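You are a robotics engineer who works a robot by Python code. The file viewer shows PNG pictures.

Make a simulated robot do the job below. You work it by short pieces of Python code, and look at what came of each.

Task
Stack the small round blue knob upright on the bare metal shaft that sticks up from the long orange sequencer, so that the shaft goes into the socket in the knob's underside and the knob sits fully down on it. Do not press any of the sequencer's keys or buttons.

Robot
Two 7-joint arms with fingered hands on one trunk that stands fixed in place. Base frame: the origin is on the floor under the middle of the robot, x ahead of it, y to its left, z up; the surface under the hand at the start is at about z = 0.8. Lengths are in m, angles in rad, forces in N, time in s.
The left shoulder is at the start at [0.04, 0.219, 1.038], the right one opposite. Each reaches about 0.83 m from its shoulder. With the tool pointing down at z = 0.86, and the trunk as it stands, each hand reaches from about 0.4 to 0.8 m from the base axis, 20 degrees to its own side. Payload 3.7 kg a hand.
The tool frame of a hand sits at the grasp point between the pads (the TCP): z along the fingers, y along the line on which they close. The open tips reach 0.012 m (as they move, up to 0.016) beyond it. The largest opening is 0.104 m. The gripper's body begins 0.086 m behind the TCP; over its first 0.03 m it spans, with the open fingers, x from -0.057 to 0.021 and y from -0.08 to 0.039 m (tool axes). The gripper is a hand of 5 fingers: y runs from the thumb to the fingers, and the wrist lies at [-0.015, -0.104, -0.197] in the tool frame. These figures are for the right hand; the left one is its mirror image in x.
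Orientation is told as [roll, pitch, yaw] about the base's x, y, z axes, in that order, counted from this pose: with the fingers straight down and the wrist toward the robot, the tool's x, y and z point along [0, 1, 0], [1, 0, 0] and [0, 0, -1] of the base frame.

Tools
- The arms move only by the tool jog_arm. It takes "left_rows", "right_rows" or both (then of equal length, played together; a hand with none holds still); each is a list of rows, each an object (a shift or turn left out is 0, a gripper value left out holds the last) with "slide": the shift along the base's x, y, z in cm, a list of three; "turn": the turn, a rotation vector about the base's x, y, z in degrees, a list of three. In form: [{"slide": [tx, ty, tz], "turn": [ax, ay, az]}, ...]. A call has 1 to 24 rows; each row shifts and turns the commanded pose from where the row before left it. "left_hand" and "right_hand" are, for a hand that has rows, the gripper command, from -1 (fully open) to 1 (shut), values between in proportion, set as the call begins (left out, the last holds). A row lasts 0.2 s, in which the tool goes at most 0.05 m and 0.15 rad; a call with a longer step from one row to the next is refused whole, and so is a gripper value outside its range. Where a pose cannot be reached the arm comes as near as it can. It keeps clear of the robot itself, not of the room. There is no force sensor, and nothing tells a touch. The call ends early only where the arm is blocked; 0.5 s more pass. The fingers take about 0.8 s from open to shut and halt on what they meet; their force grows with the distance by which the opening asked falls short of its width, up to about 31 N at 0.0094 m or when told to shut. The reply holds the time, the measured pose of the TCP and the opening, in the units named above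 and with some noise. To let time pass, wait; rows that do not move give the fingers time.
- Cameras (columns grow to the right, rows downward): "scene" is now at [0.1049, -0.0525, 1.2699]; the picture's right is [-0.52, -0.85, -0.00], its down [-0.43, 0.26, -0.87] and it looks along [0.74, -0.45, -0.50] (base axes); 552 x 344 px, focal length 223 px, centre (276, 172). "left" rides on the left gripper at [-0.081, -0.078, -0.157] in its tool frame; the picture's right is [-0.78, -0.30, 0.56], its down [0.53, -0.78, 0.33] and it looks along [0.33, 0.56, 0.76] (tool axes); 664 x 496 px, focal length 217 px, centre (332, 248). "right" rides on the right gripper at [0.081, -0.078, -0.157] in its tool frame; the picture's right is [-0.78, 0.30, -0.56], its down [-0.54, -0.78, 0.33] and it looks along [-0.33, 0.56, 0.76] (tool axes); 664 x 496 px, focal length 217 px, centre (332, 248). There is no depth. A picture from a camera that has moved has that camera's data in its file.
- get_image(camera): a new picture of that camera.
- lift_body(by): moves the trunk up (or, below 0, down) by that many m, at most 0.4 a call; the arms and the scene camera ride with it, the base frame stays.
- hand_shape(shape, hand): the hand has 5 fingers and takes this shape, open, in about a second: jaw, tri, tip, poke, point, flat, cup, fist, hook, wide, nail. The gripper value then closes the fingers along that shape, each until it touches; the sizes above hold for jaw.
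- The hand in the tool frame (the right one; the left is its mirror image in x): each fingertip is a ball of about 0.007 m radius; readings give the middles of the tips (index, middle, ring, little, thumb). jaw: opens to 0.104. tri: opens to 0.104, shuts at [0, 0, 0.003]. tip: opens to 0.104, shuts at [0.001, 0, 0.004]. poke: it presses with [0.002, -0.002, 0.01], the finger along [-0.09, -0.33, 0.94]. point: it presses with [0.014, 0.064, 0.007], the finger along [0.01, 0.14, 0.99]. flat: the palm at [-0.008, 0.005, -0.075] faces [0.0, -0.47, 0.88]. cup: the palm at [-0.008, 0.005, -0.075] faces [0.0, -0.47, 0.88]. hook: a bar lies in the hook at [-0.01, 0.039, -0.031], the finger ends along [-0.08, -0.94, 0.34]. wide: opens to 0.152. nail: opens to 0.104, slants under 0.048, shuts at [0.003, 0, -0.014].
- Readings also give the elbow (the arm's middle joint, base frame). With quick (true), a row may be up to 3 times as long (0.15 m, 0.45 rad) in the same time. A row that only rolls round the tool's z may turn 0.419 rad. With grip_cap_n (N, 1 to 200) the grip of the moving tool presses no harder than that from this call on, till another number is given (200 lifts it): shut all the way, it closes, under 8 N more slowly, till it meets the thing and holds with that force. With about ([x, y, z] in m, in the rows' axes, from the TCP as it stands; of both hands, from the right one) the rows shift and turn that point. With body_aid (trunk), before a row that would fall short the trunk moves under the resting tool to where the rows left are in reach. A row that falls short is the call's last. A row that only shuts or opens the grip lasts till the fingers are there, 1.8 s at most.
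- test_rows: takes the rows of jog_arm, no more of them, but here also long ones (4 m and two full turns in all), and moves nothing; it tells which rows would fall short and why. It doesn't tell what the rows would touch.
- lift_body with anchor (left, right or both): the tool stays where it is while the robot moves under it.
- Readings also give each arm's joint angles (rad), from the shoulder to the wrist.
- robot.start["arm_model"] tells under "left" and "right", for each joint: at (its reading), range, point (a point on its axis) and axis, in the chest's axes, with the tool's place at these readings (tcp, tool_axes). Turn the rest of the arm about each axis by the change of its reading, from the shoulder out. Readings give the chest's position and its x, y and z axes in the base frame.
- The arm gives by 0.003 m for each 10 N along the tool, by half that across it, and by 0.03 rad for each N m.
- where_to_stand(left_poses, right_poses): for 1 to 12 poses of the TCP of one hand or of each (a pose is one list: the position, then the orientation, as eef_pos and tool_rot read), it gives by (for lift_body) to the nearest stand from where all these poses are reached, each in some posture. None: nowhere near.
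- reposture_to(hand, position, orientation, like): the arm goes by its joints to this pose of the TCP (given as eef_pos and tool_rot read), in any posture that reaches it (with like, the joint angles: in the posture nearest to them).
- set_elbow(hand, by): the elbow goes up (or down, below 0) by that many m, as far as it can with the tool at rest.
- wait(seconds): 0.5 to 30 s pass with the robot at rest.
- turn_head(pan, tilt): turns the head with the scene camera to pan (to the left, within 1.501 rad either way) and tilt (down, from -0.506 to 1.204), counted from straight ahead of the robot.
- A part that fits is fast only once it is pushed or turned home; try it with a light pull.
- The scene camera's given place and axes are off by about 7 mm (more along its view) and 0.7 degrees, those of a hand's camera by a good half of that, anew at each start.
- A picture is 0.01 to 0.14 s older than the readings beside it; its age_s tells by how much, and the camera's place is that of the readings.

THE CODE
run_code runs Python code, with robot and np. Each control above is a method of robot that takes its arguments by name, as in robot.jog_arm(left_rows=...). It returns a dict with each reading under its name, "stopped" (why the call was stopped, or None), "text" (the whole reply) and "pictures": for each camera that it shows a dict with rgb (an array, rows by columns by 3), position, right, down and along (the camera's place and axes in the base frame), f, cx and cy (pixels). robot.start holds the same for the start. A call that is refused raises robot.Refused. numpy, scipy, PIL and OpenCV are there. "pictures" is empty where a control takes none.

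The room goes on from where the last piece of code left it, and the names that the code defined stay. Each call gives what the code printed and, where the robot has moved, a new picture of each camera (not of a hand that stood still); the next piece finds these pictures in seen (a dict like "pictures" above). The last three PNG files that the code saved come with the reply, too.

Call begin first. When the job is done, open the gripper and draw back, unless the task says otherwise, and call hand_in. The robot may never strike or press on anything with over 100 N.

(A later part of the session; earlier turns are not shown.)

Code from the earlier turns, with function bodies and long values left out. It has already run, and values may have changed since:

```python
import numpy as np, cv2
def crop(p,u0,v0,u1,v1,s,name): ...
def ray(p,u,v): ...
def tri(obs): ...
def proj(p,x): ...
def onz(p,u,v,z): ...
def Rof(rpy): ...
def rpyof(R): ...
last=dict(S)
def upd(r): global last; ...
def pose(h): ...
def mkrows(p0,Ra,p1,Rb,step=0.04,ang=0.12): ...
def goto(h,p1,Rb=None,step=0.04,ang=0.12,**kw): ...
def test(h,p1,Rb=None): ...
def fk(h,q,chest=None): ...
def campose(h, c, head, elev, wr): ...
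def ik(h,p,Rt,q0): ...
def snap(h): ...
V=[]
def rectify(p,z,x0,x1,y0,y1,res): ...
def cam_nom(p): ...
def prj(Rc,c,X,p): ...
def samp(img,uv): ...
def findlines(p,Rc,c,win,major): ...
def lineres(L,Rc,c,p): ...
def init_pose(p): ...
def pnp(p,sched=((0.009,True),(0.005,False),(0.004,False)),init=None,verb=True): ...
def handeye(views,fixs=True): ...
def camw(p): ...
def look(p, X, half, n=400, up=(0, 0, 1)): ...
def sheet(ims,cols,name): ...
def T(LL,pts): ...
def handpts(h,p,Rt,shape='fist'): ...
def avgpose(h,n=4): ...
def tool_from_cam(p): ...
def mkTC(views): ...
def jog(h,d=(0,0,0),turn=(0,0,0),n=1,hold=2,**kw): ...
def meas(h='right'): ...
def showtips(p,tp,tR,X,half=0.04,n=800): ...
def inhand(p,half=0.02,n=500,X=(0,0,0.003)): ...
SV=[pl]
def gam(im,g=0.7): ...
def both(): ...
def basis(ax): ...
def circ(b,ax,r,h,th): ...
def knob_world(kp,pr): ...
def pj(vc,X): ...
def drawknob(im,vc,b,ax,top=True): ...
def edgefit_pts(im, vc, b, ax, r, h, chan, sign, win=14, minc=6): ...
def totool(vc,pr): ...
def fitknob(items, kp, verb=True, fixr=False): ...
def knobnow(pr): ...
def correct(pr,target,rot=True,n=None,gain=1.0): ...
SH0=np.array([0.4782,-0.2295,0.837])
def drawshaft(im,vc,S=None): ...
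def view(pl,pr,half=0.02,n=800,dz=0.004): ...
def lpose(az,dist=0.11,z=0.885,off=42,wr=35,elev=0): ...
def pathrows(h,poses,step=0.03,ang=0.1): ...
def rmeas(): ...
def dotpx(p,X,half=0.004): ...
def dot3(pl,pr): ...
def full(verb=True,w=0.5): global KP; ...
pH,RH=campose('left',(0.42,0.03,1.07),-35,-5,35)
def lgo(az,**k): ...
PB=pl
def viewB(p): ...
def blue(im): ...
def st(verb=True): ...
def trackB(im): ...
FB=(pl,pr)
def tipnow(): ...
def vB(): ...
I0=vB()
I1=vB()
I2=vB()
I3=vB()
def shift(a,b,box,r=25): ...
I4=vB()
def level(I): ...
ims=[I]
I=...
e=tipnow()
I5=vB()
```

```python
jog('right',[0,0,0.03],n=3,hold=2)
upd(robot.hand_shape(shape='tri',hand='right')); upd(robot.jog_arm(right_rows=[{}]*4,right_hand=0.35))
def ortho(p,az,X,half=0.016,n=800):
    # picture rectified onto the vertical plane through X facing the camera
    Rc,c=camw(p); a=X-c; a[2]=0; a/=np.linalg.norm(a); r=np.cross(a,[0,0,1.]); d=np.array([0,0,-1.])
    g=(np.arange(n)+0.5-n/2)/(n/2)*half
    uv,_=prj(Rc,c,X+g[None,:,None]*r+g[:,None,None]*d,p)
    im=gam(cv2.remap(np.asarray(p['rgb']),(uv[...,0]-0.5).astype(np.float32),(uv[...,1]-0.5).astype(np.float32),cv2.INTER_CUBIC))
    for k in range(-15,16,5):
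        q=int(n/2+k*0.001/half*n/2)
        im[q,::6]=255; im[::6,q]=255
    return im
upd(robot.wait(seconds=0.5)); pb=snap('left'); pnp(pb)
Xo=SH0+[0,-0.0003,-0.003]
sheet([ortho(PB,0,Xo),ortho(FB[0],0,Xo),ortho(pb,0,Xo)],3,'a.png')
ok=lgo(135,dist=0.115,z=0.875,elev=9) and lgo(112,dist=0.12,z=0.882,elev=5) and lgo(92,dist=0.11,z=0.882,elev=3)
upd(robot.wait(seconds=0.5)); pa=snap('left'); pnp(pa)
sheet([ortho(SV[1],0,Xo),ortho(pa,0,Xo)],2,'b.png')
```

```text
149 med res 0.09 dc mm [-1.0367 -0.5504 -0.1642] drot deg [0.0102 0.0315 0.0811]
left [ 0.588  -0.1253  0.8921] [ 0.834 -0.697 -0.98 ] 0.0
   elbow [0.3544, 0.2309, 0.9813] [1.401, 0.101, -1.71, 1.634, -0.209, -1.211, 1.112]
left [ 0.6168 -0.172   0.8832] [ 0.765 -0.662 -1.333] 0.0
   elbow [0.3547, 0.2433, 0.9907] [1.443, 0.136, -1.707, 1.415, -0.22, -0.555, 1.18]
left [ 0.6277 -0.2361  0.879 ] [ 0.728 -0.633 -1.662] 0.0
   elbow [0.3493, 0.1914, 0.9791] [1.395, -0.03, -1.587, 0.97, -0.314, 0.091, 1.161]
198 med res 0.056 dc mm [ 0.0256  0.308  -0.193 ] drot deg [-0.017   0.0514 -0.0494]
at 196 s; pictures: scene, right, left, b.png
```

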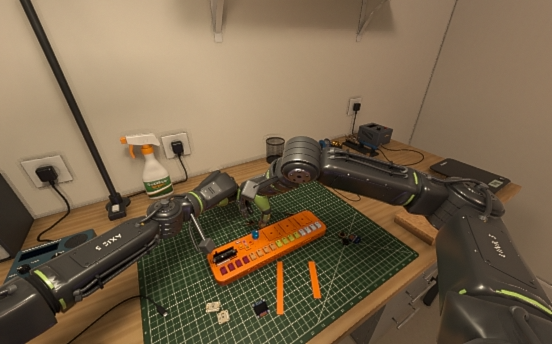

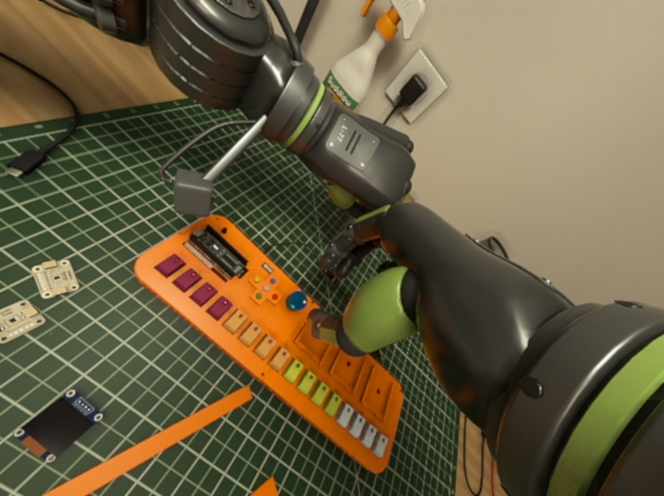

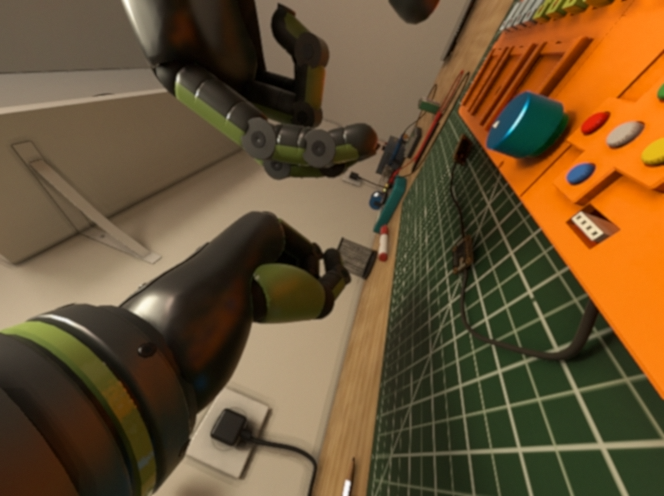

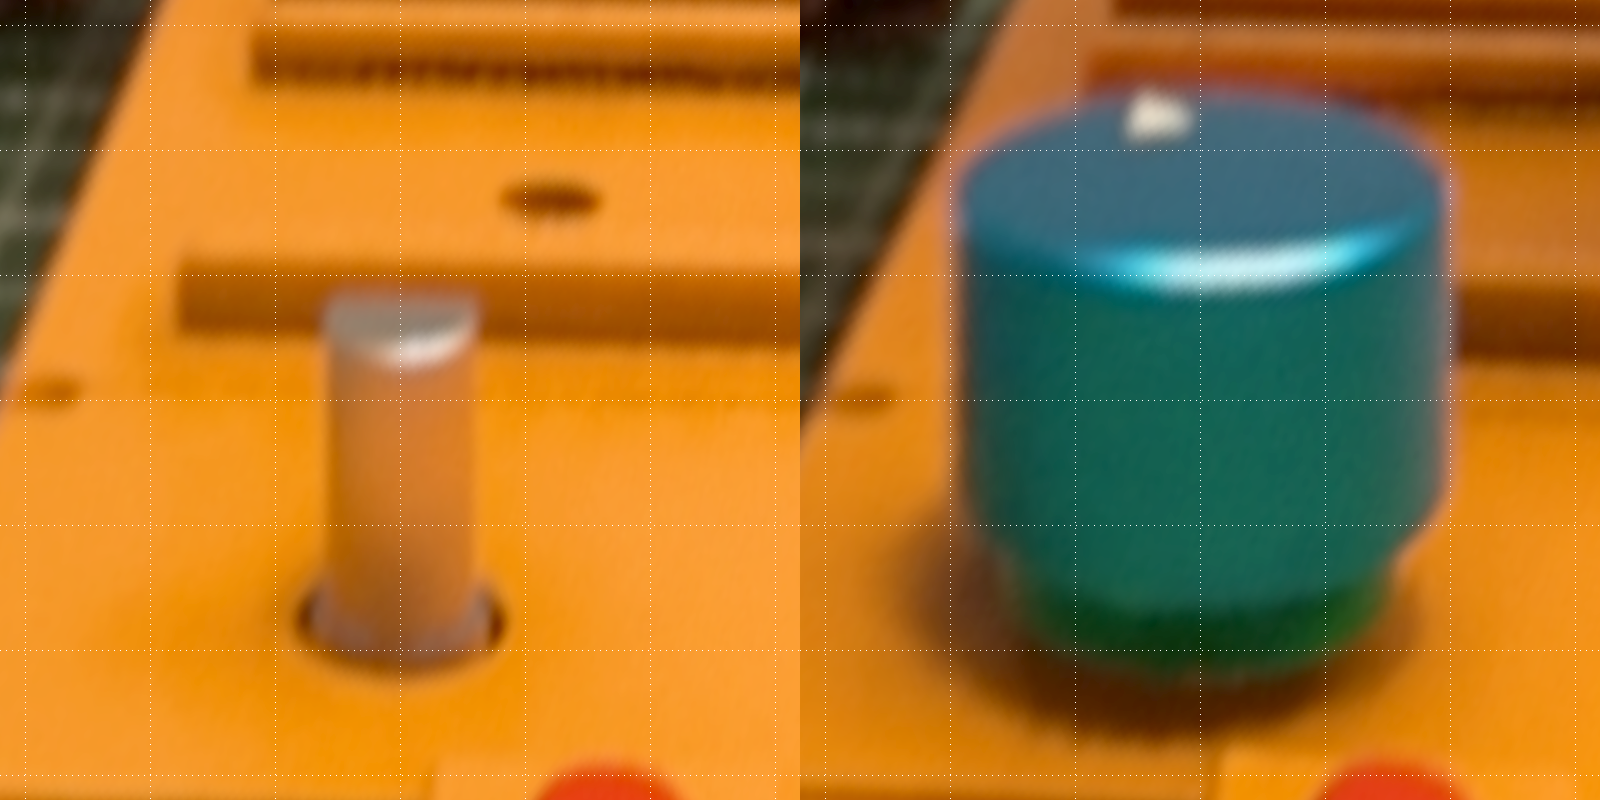

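View /workdir/runs/start0/a.png

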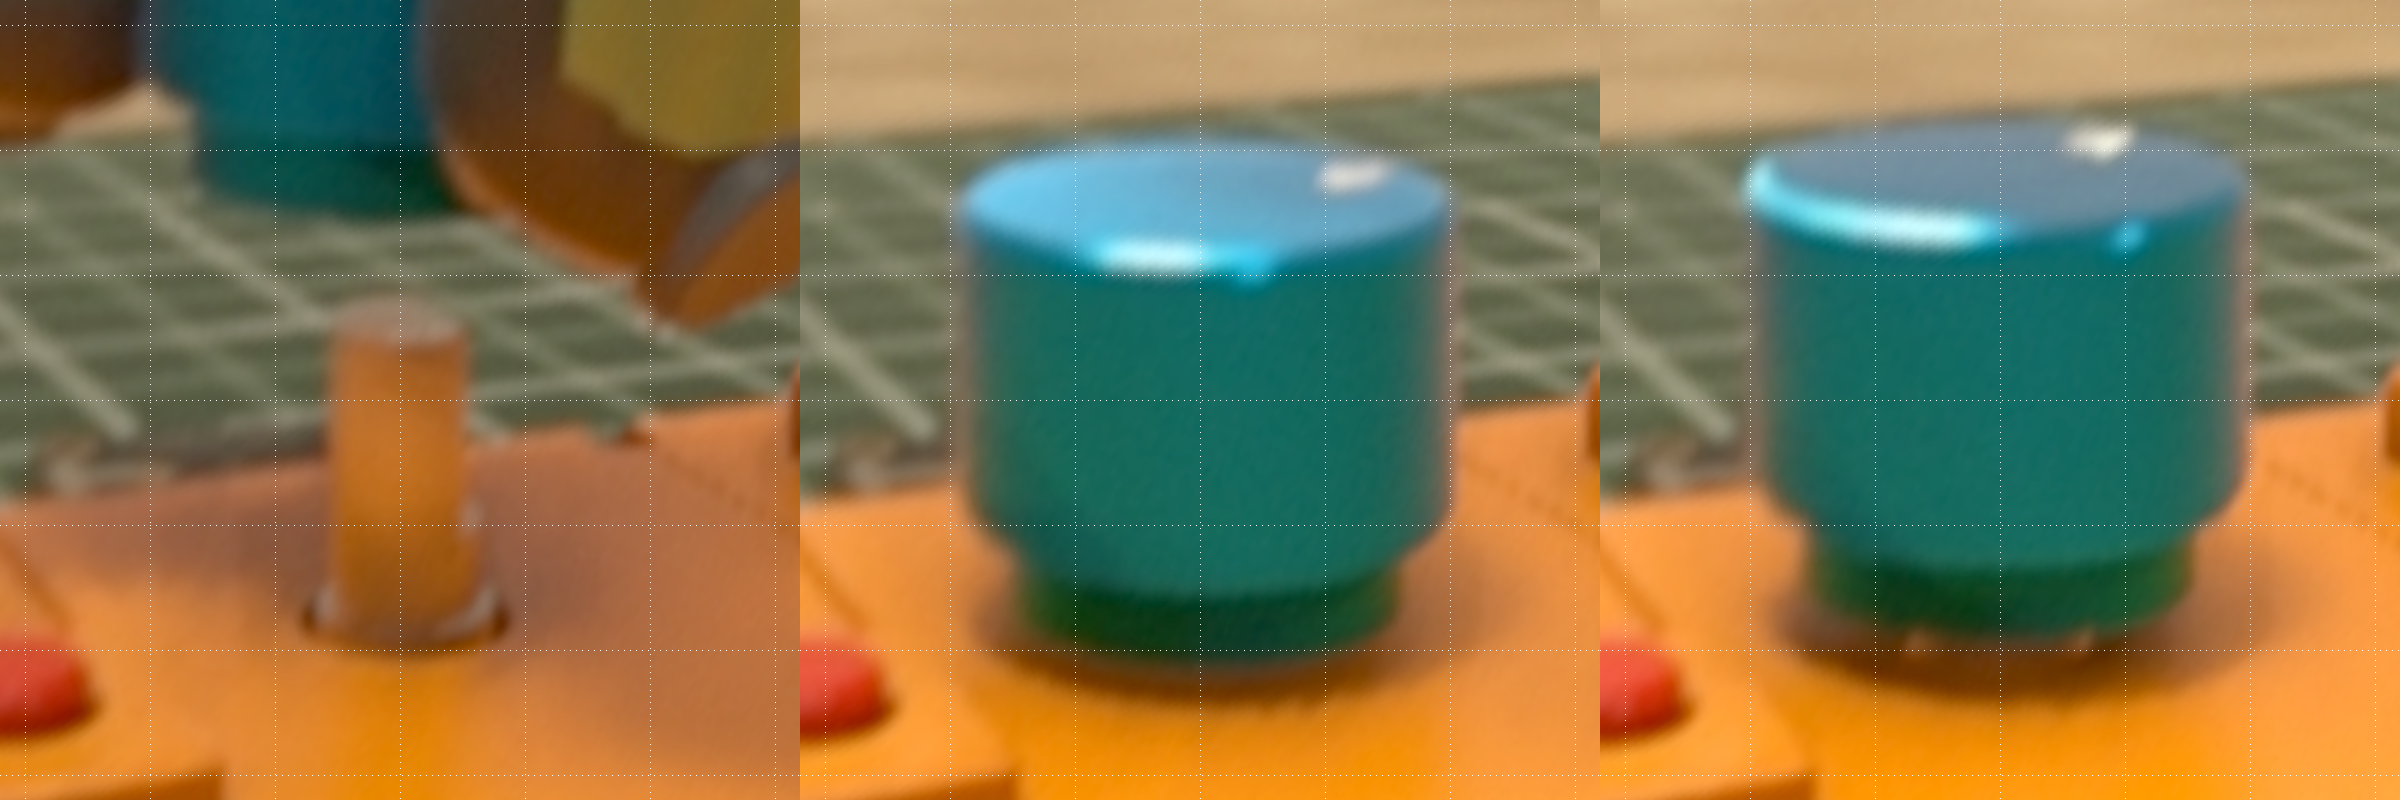

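```python
PA=pa
def vA():
    p=snap('left'); p['Rm'],p['cm']=PA['Rm'],PA['cm']; return gam(look(p,SH0+[0,0,-0.002],0.022,700)[0])
def rpose():
    pr=snap('right'); pnp(pr,sched=((0.005,False),(0.004,False)),verb=False); pr['tp'],pr['tR']=tool_from_cam(pr)
    print('tcp',((pr['tp']-SH0)*1000).round(2),np.degrees(rpyof(pr['tR'])).round(1),last['right_opening']); return pr
J0=vA()
tgt=SH0+[0,-0.0002,0.005]
goto('right',tgt+[0,0,0.03],Rof([0,0,np.radians(15)]),step=0.01); upd(robot.wait(seconds=0.5)); pr=rpose()
jog('right',tgt+[0,0,0.012]-pr['tp'],n=4,hold=3); pr=rpose()
jog('right',tgt+[0,0,0.0005]-pr['tp'],n=4,hold=3); pr=rpose()
J1=vA()
sheet([J0,J1],2,'a.png')
```

```text
right [ 0.4793 -0.2305  0.8709] [ 0.005 -0.007  0.266] 0.0355
tcp [ 0.58 -0.28 34.78] [ 0.3 -0.3 15.3] 0.0355
tcp [-0.85 -0.09 17.09] [ 0.3 -0.3 15.3] 0.0355
tcp [-0.39  0.9   6.08] [ 0.3 -0.3 15.3] 0.0355
at 200 s; pictures: scene, right, a.png
```

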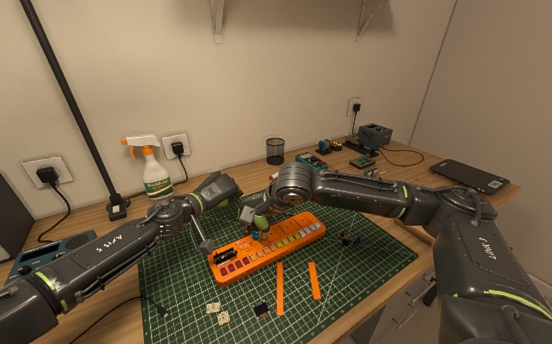

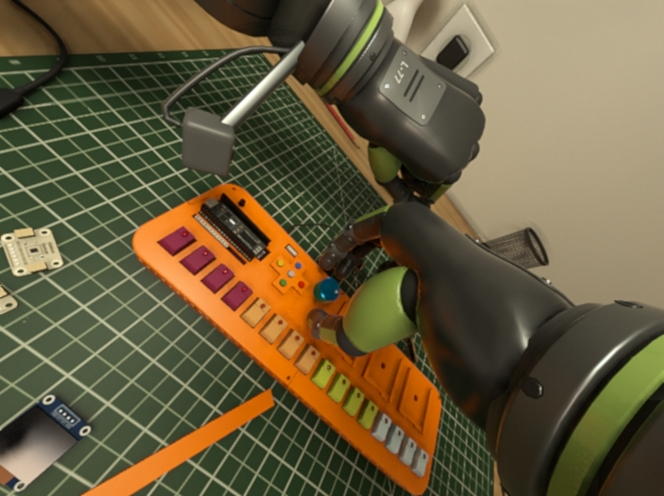

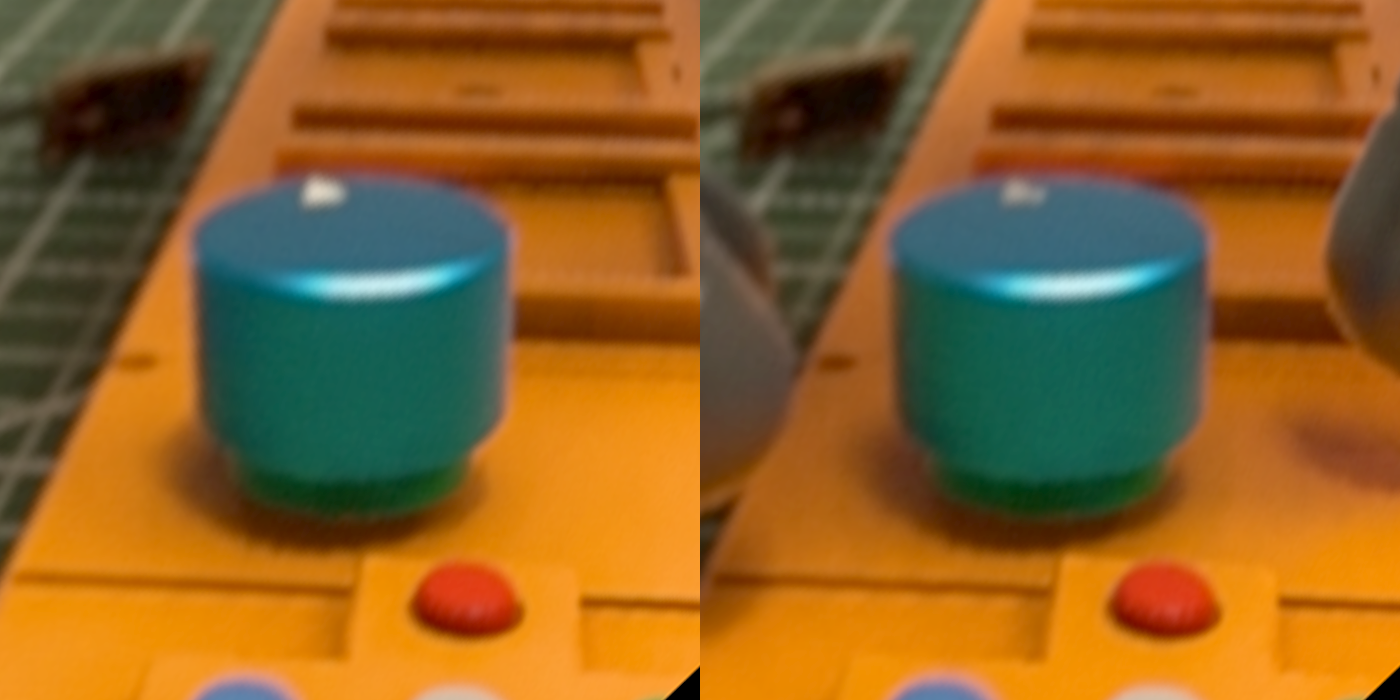

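```python
def lvA(J):
    s=shift(J0,J,(400,550,540,650),r=40); k=shift(J0,J,(320,440,440,545),r=40)-s; kt=shift(J0,J,(300,250,460,320),r=60)-s
    print('   red px',s,'knob up mm: bottom',round(-k[1]/15.9/0.89,2),'top',round(-kt[1]/15.9/0.92,2)); return -kt[1]/15.9/0.92
jog('right',(tgt-pr['tp'])*0.7,n=2,hold=3); pr=rpose()
upd(robot.jog_arm(right_rows=[{}]*3,right_hand=0.52,grip_cap_n=3))
upd(robot.jog_arm(right_rows=[{}]*7,right_hand=1,grip_cap_n=3)); pr=rpose(); print(last['right_fingertips'])
J2=vA(); lvA(J2)
jog('right',[0,0,0.0015],n=3,hold=3); pr=rpose(); J3=vA(); lvA(J3)
sheet([J2,J3],2,'a.png')
```

```text
tcp [ 0.38 -0.31  5.39] [ 0.3 -0.3 15.3] 0.0355
tcp [ 0.39 -0.15  5.5 ] [ 0.3 -0.3 15.3] 0.0138
[[0.0088, 0.0134, 0.0038], [-0.0083, 0.0117, 0.005], [-0.0249, -0.0064, -0.0596], [-0.0364, -0.0061, -0.0666], [-0.0005, -0.0155, 0.0028]]
   red px [4 1] knob up mm: bottom -0.07 top 0.07
tcp [ 0.39 -0.39  5.9 ] [ 0.3 -0.3 15.3] 0.0134
   red px [8 0] knob up mm: bottom 0.0 top 0.0
at 206 s; pictures: scene, right, a.png
```

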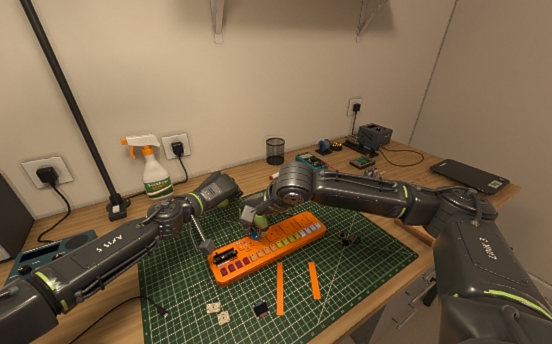

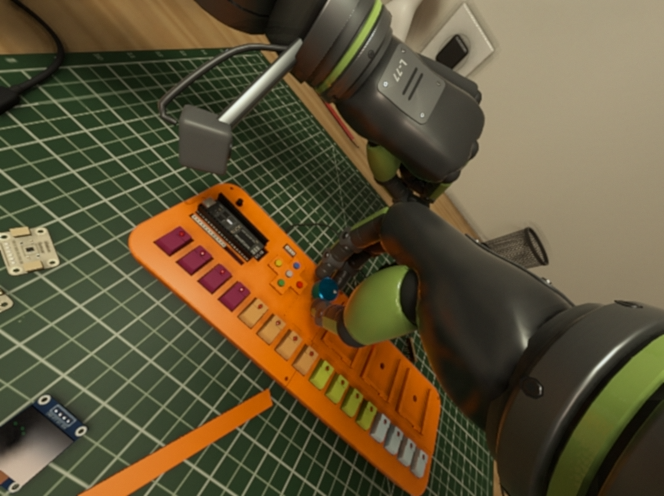

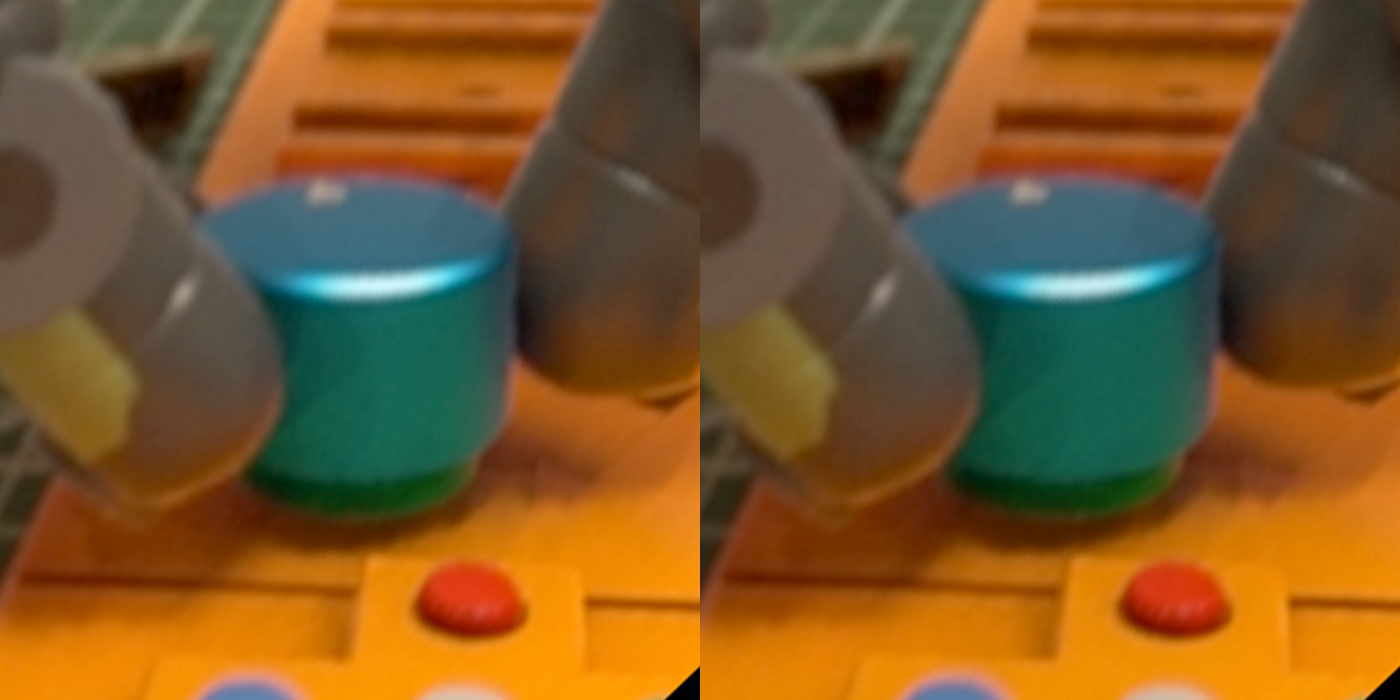

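```python
jog('right',[0,0,0.0015],n=3,hold=3); pr=rpose(); J4=vA(); lvA(J4); print(last['right_fingertips'])
sheet([J3,J4],2,'a.png')
```

```text
tcp [ 0.08 -0.91  7.72] [ 0.3 -0.3 15.3] 0.0134
   red px [ 12 -24] knob up mm: bottom -0.07 top 0.0
[[0.0088, 0.0134, 0.0038], [-0.0083, 0.0117, 0.005], [-0.0249, -0.0064, -0.0596], [-0.0364, -0.0061, -0.0666], [0.0002, -0.0169, 0.0029]]
at 208 s; pictures: scene, a.png
```

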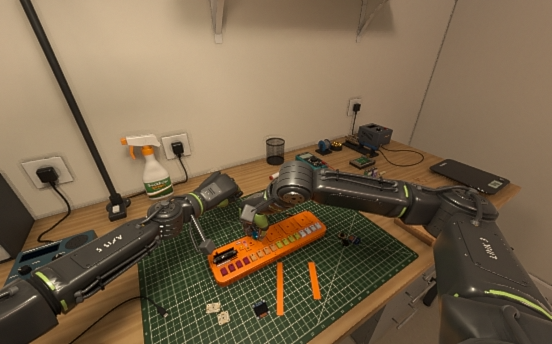

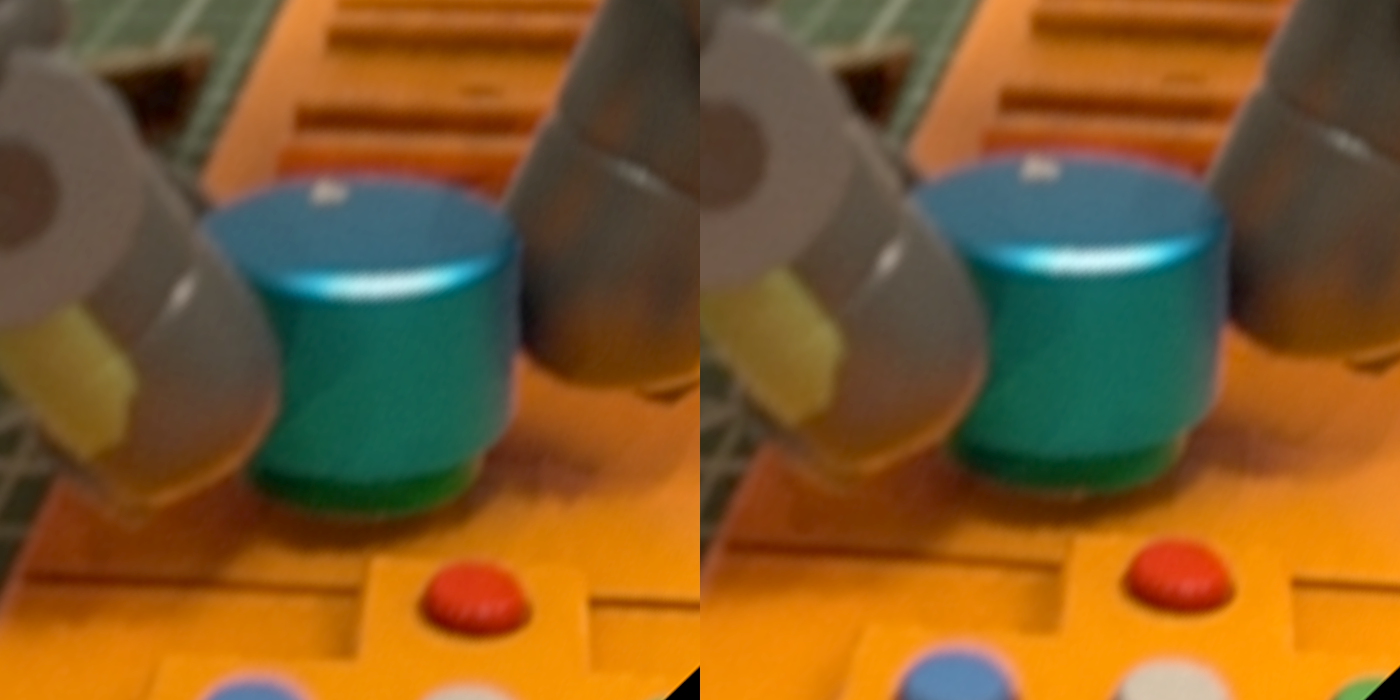

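```python
jog('right',[0.0002,0.0003,-0.003],n=6,hold=3); pr=rpose(); J5=vA(); lvA(J5)
upd(robot.jog_arm(right_rows=[{}]*3,right_hand=1,grip_cap_n=7))
jog('right',[0,0,-0.0013],n=3,hold=3); pr=rpose(); J6=vA(); lvA(J6)
jog('right',[0,0,-0.0013],n=3,hold=3); pr=rpose(); J7=vA(); lvA(J7); print(last['right_fingertips'])
sheet([J5,J7],2,'a.png')
```

```text
tcp [-0.7   0.06  6.13] [ 0.3 -0.3 15.3] 0.0116
   red px [29  3] knob up mm: bottom -0.14 top 0.0
tcp [-0.33  0.31  4.97] [ 0.3 -0.3 15.3] 0.014
   red px [26  5] knob up mm: bottom 0.0 top 0.0
tcp [-0.29  0.28  4.67] [ 0.3 -0.3 15.3] 0.0145
   red px [25  6] knob up mm: bottom 0.0 top 0.0
[[0.0097, 0.0117, 0.0045], [-0.0092, 0.011, 0.0041], [-0.0255, -0.0042, -0.0661], [-0.0374, -0.0044, -0.0715], [0.0001, -0.0161, 0.0027]]
at 214 s; pictures: scene, right, a.png
```

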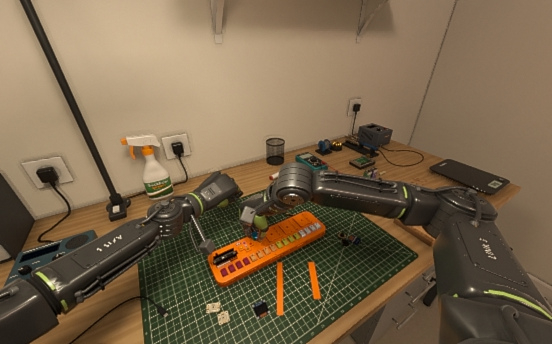

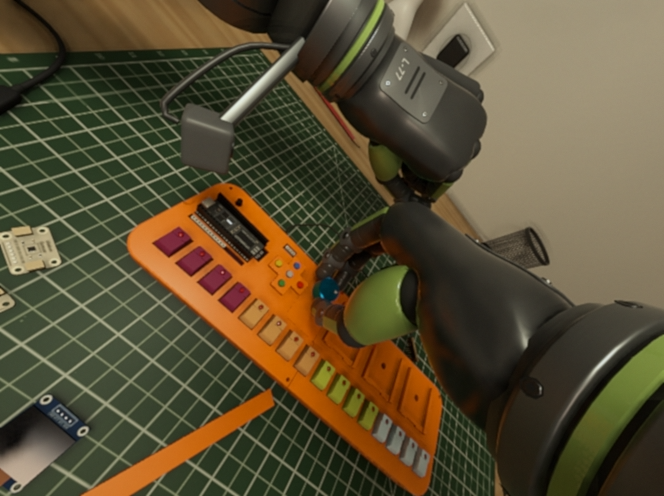

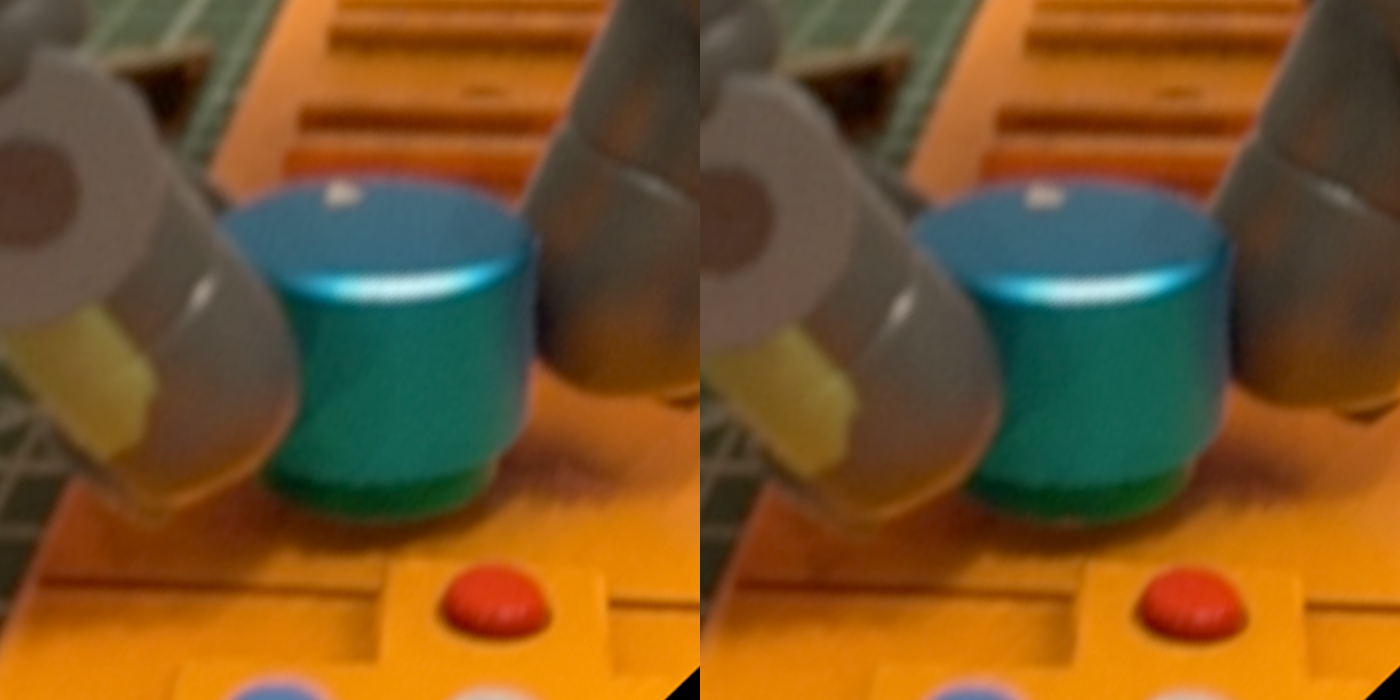

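```python
upd(robot.jog_arm(right_rows=[{}]*4,right_hand=1,grip_cap_n=16)); pr=rpose(); J=vA(); lvA(J); JJ=[J]
for i in range(3):
    jog('right',[0,0,-0.0012],n=3,hold=2); pr=rpose(); J=vA(); h=lvA(J); JJ.append(J)
    if h<-0.7 or (pr['tp']-SH0)[2]<0.0022: break
print(last['right_fingertips']); npush=i+1
sheet([JJ[0],JJ[-1]],2,'a.png')
```

```text
tcp [-0.61  0.19  4.56] [ 0.3 -0.3 15.3] 0.0128
   red px [19  8] knob up mm: bottom 0.0 top 0.0
tcp [-0.45  0.45  4.27] [ 0.3 -0.4 15.3] 0.0127
   red px [16  7] knob up mm: bottom -0.14 top -0.07
tcp [-0.51  0.38  4.06] [ 0.3 -0.5 15.3] 0.0127
   red px [15  9] knob up mm: bottom 0.0 top 0.0
tcp [-0.03  0.26  3.76] [ 0.3 -0.5 15.3] 0.0127
   red px [9 8] knob up mm: bottom -0.14 top -0.14
[[0.0089, 0.0108, 0.0032], [-0.0101, 0.0097, 0.0036], [-0.0246, -0.005, -0.0658], [-0.0375, -0.0053, -0.0716], [0.0009, -0.0159, 0.002]]
at 218 s; pictures: scene, a.png
```

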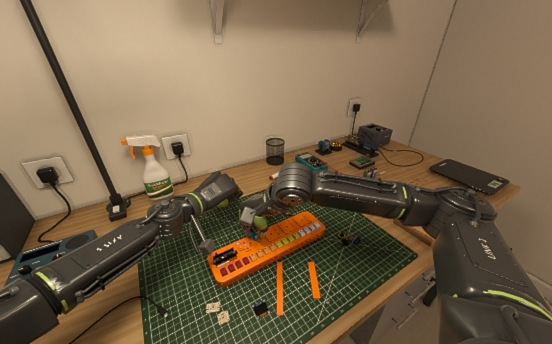

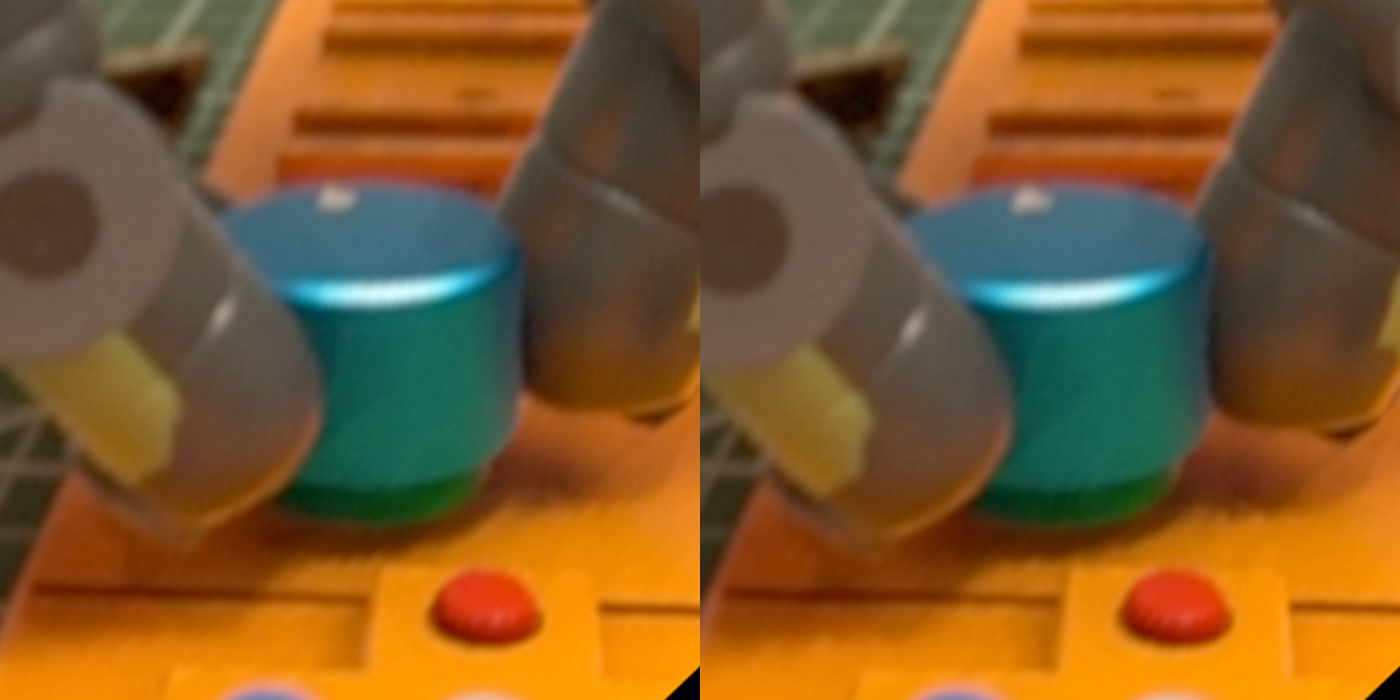

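```python
jog('right',[0,0,0.0045],n=6,hold=2); pr=rpose(); lvA(vA())
r=upd(robot.jog_arm(right_rows=[{}]*5,right_hand=0.45)); print(r['right_opening']); lvA(vA())
jog('right',[0,0,0.02],n=5,hold=0)
jog('right',[0,-0.01,0.03],n=2,hold=3)
upd(robot.wait(seconds=1.5)); JF=vA(); lvA(JF)
sheet([J0,JF],2,'a.png')
```

```text
tcp [-0.64  0.33  4.78] [ 0.3 -0.3 15.3] 0.0117
   red px [16  9] knob up mm: bottom 0.07 top 0.0
0.0304
   red px [19  8] knob up mm: bottom 0.0 top 0.07
   red px [18  7] knob up mm: bottom 0.07 top 0.0
at 226 s; pictures: scene, right, a.png
```

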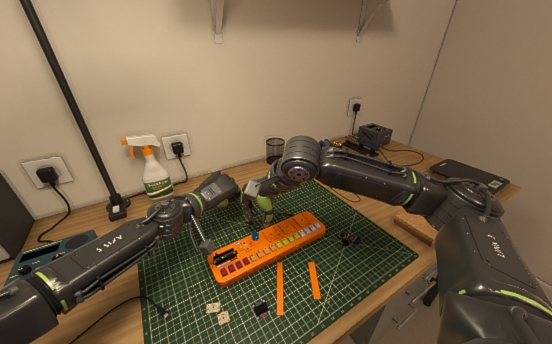

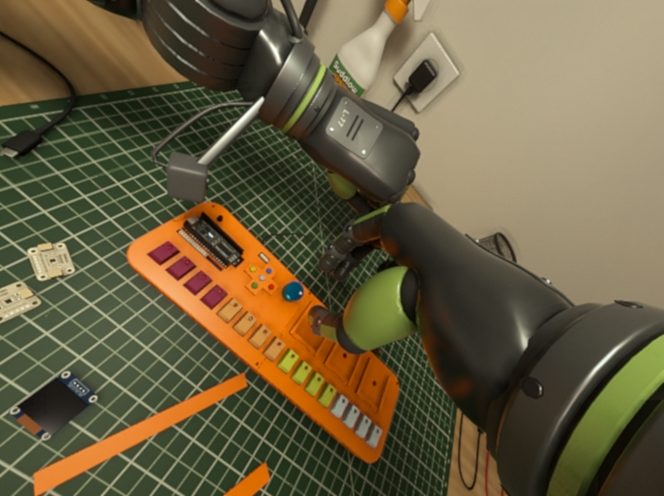

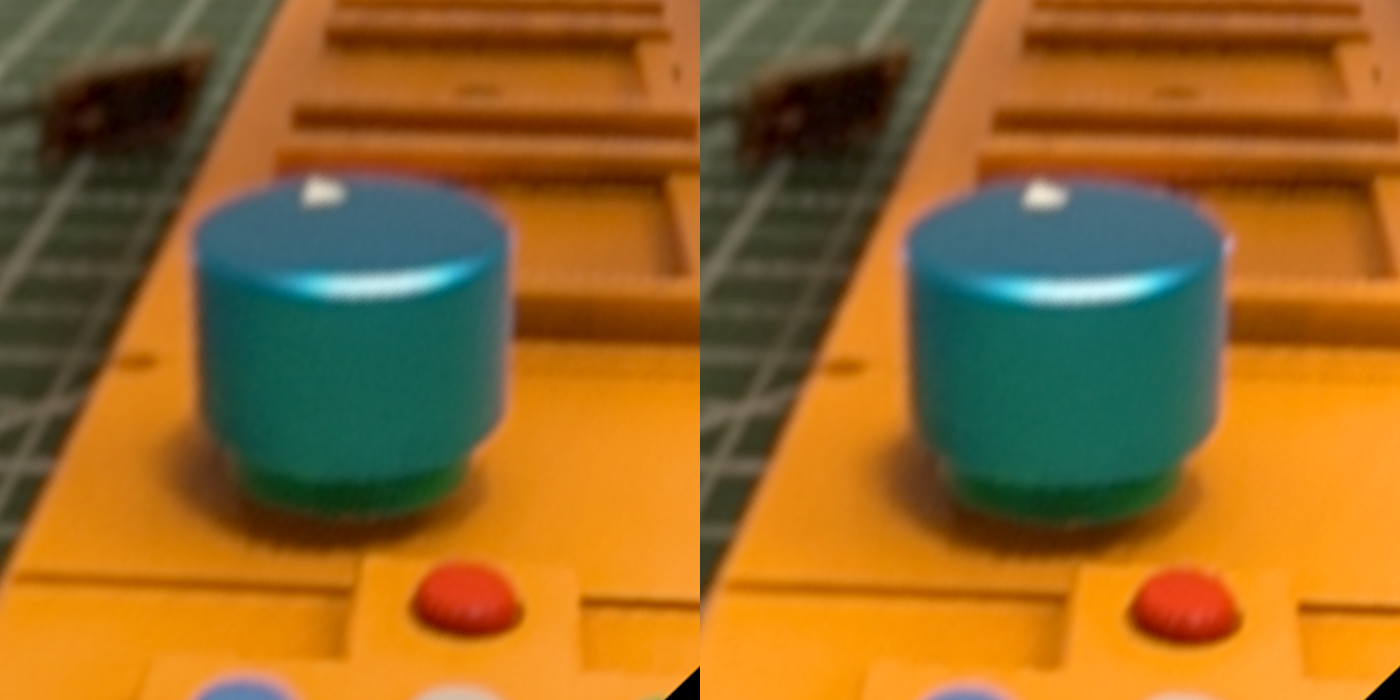

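```python
p0,Ra=pose('left')
goto('left',p0+[0,0.05,0.07],Ra,step=0.02)
goto('left',[0.57,0.0,1.06],RH,step=0.03); print(last['left_elbow'])
goto('right',[0.46,-0.30,1.0],Rof([0,0,0]),step=0.03)
upd(robot.hand_shape(shape='jaw',hand='right')); upd(robot.jog_arm(right_rows=[{}]*3,right_hand=-1,grip_cap_n=200))
upd(robot.hand_shape(shape='jaw',hand='left'))
upd(robot.wait(seconds=2)); print(last['left_opening'],last['right_opening'])
pf=snap('right'); pnp(pf)
def rectw(p):
    Rc,c=camw(p); q=dict(p,position=c,right=Rc[:,0],down=Rc[:,1],along=Rc[:,2]); return rectify(q,0.825,0.30,0.66,-0.43,0.0,0.0006)
sheet([rectw(V[5]),rectw(pf)],2,'a.png')
```

```text
left [ 0.6284 -0.1832  0.9487] [ 0.728 -0.635 -1.662] 0.0
left [ 0.5705 -0.0022  1.0602] [ 0.61  -0.532 -1.406] 0.0
[0.2522, 0.3729, 1.2197]
right [ 0.4584 -0.3008  1.001 ] [ 0.002  0.002 -0.005] 0.0303
0.1034 0.1015
1551 med res 0.071 dc mm [-0.7934  0.9037  0.2884] drot deg [-0.0422  0.0023 -0.0087]
at 236 s; pictures: scene, right, left, a.png
```

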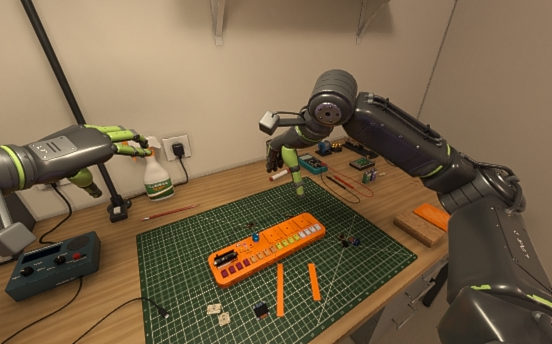

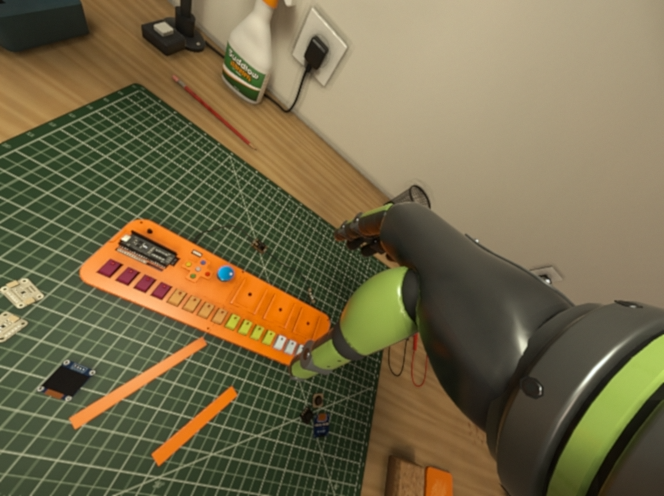

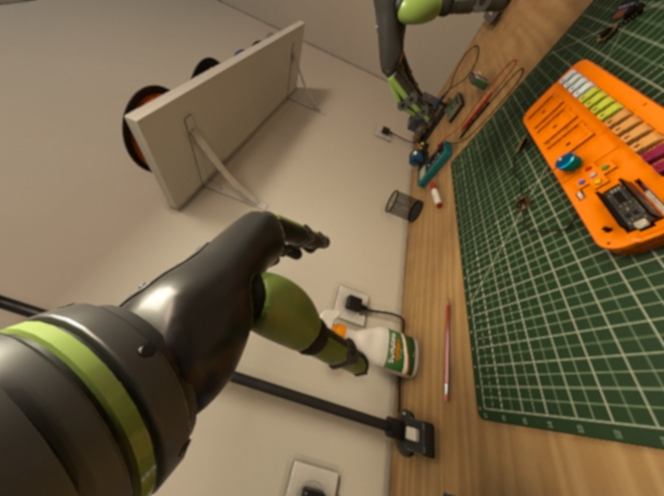

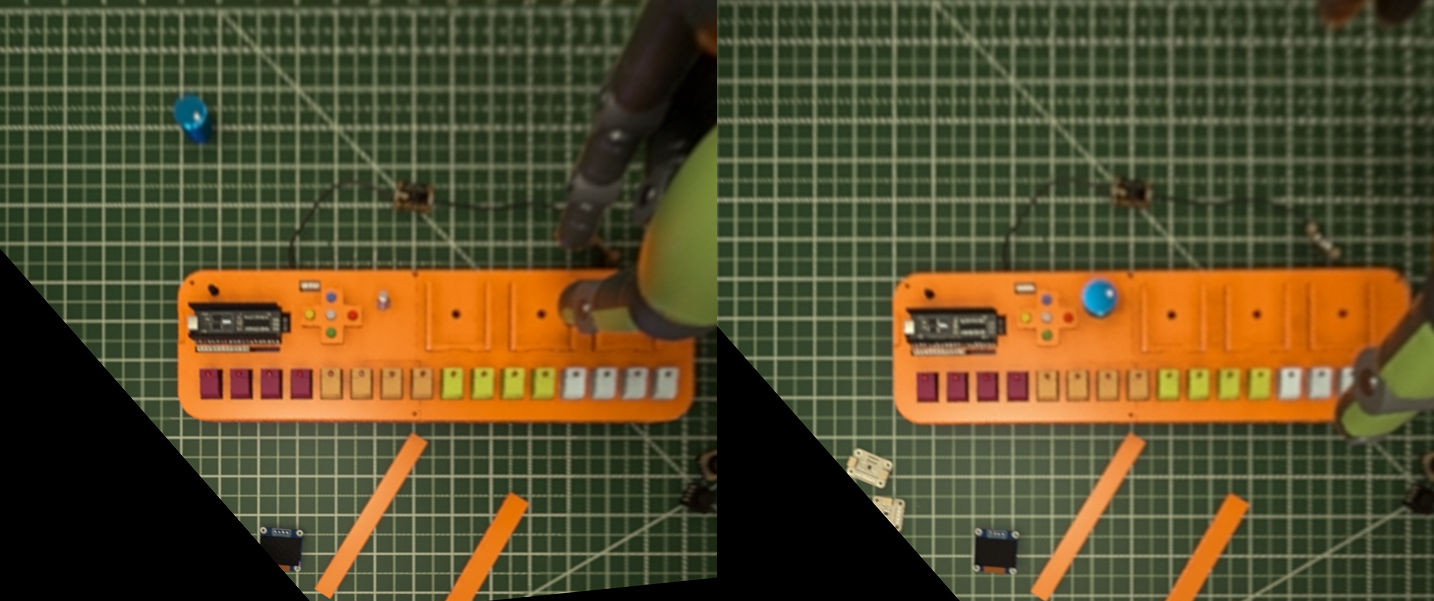

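Request:
hand_in()

```text
Handed in.
```

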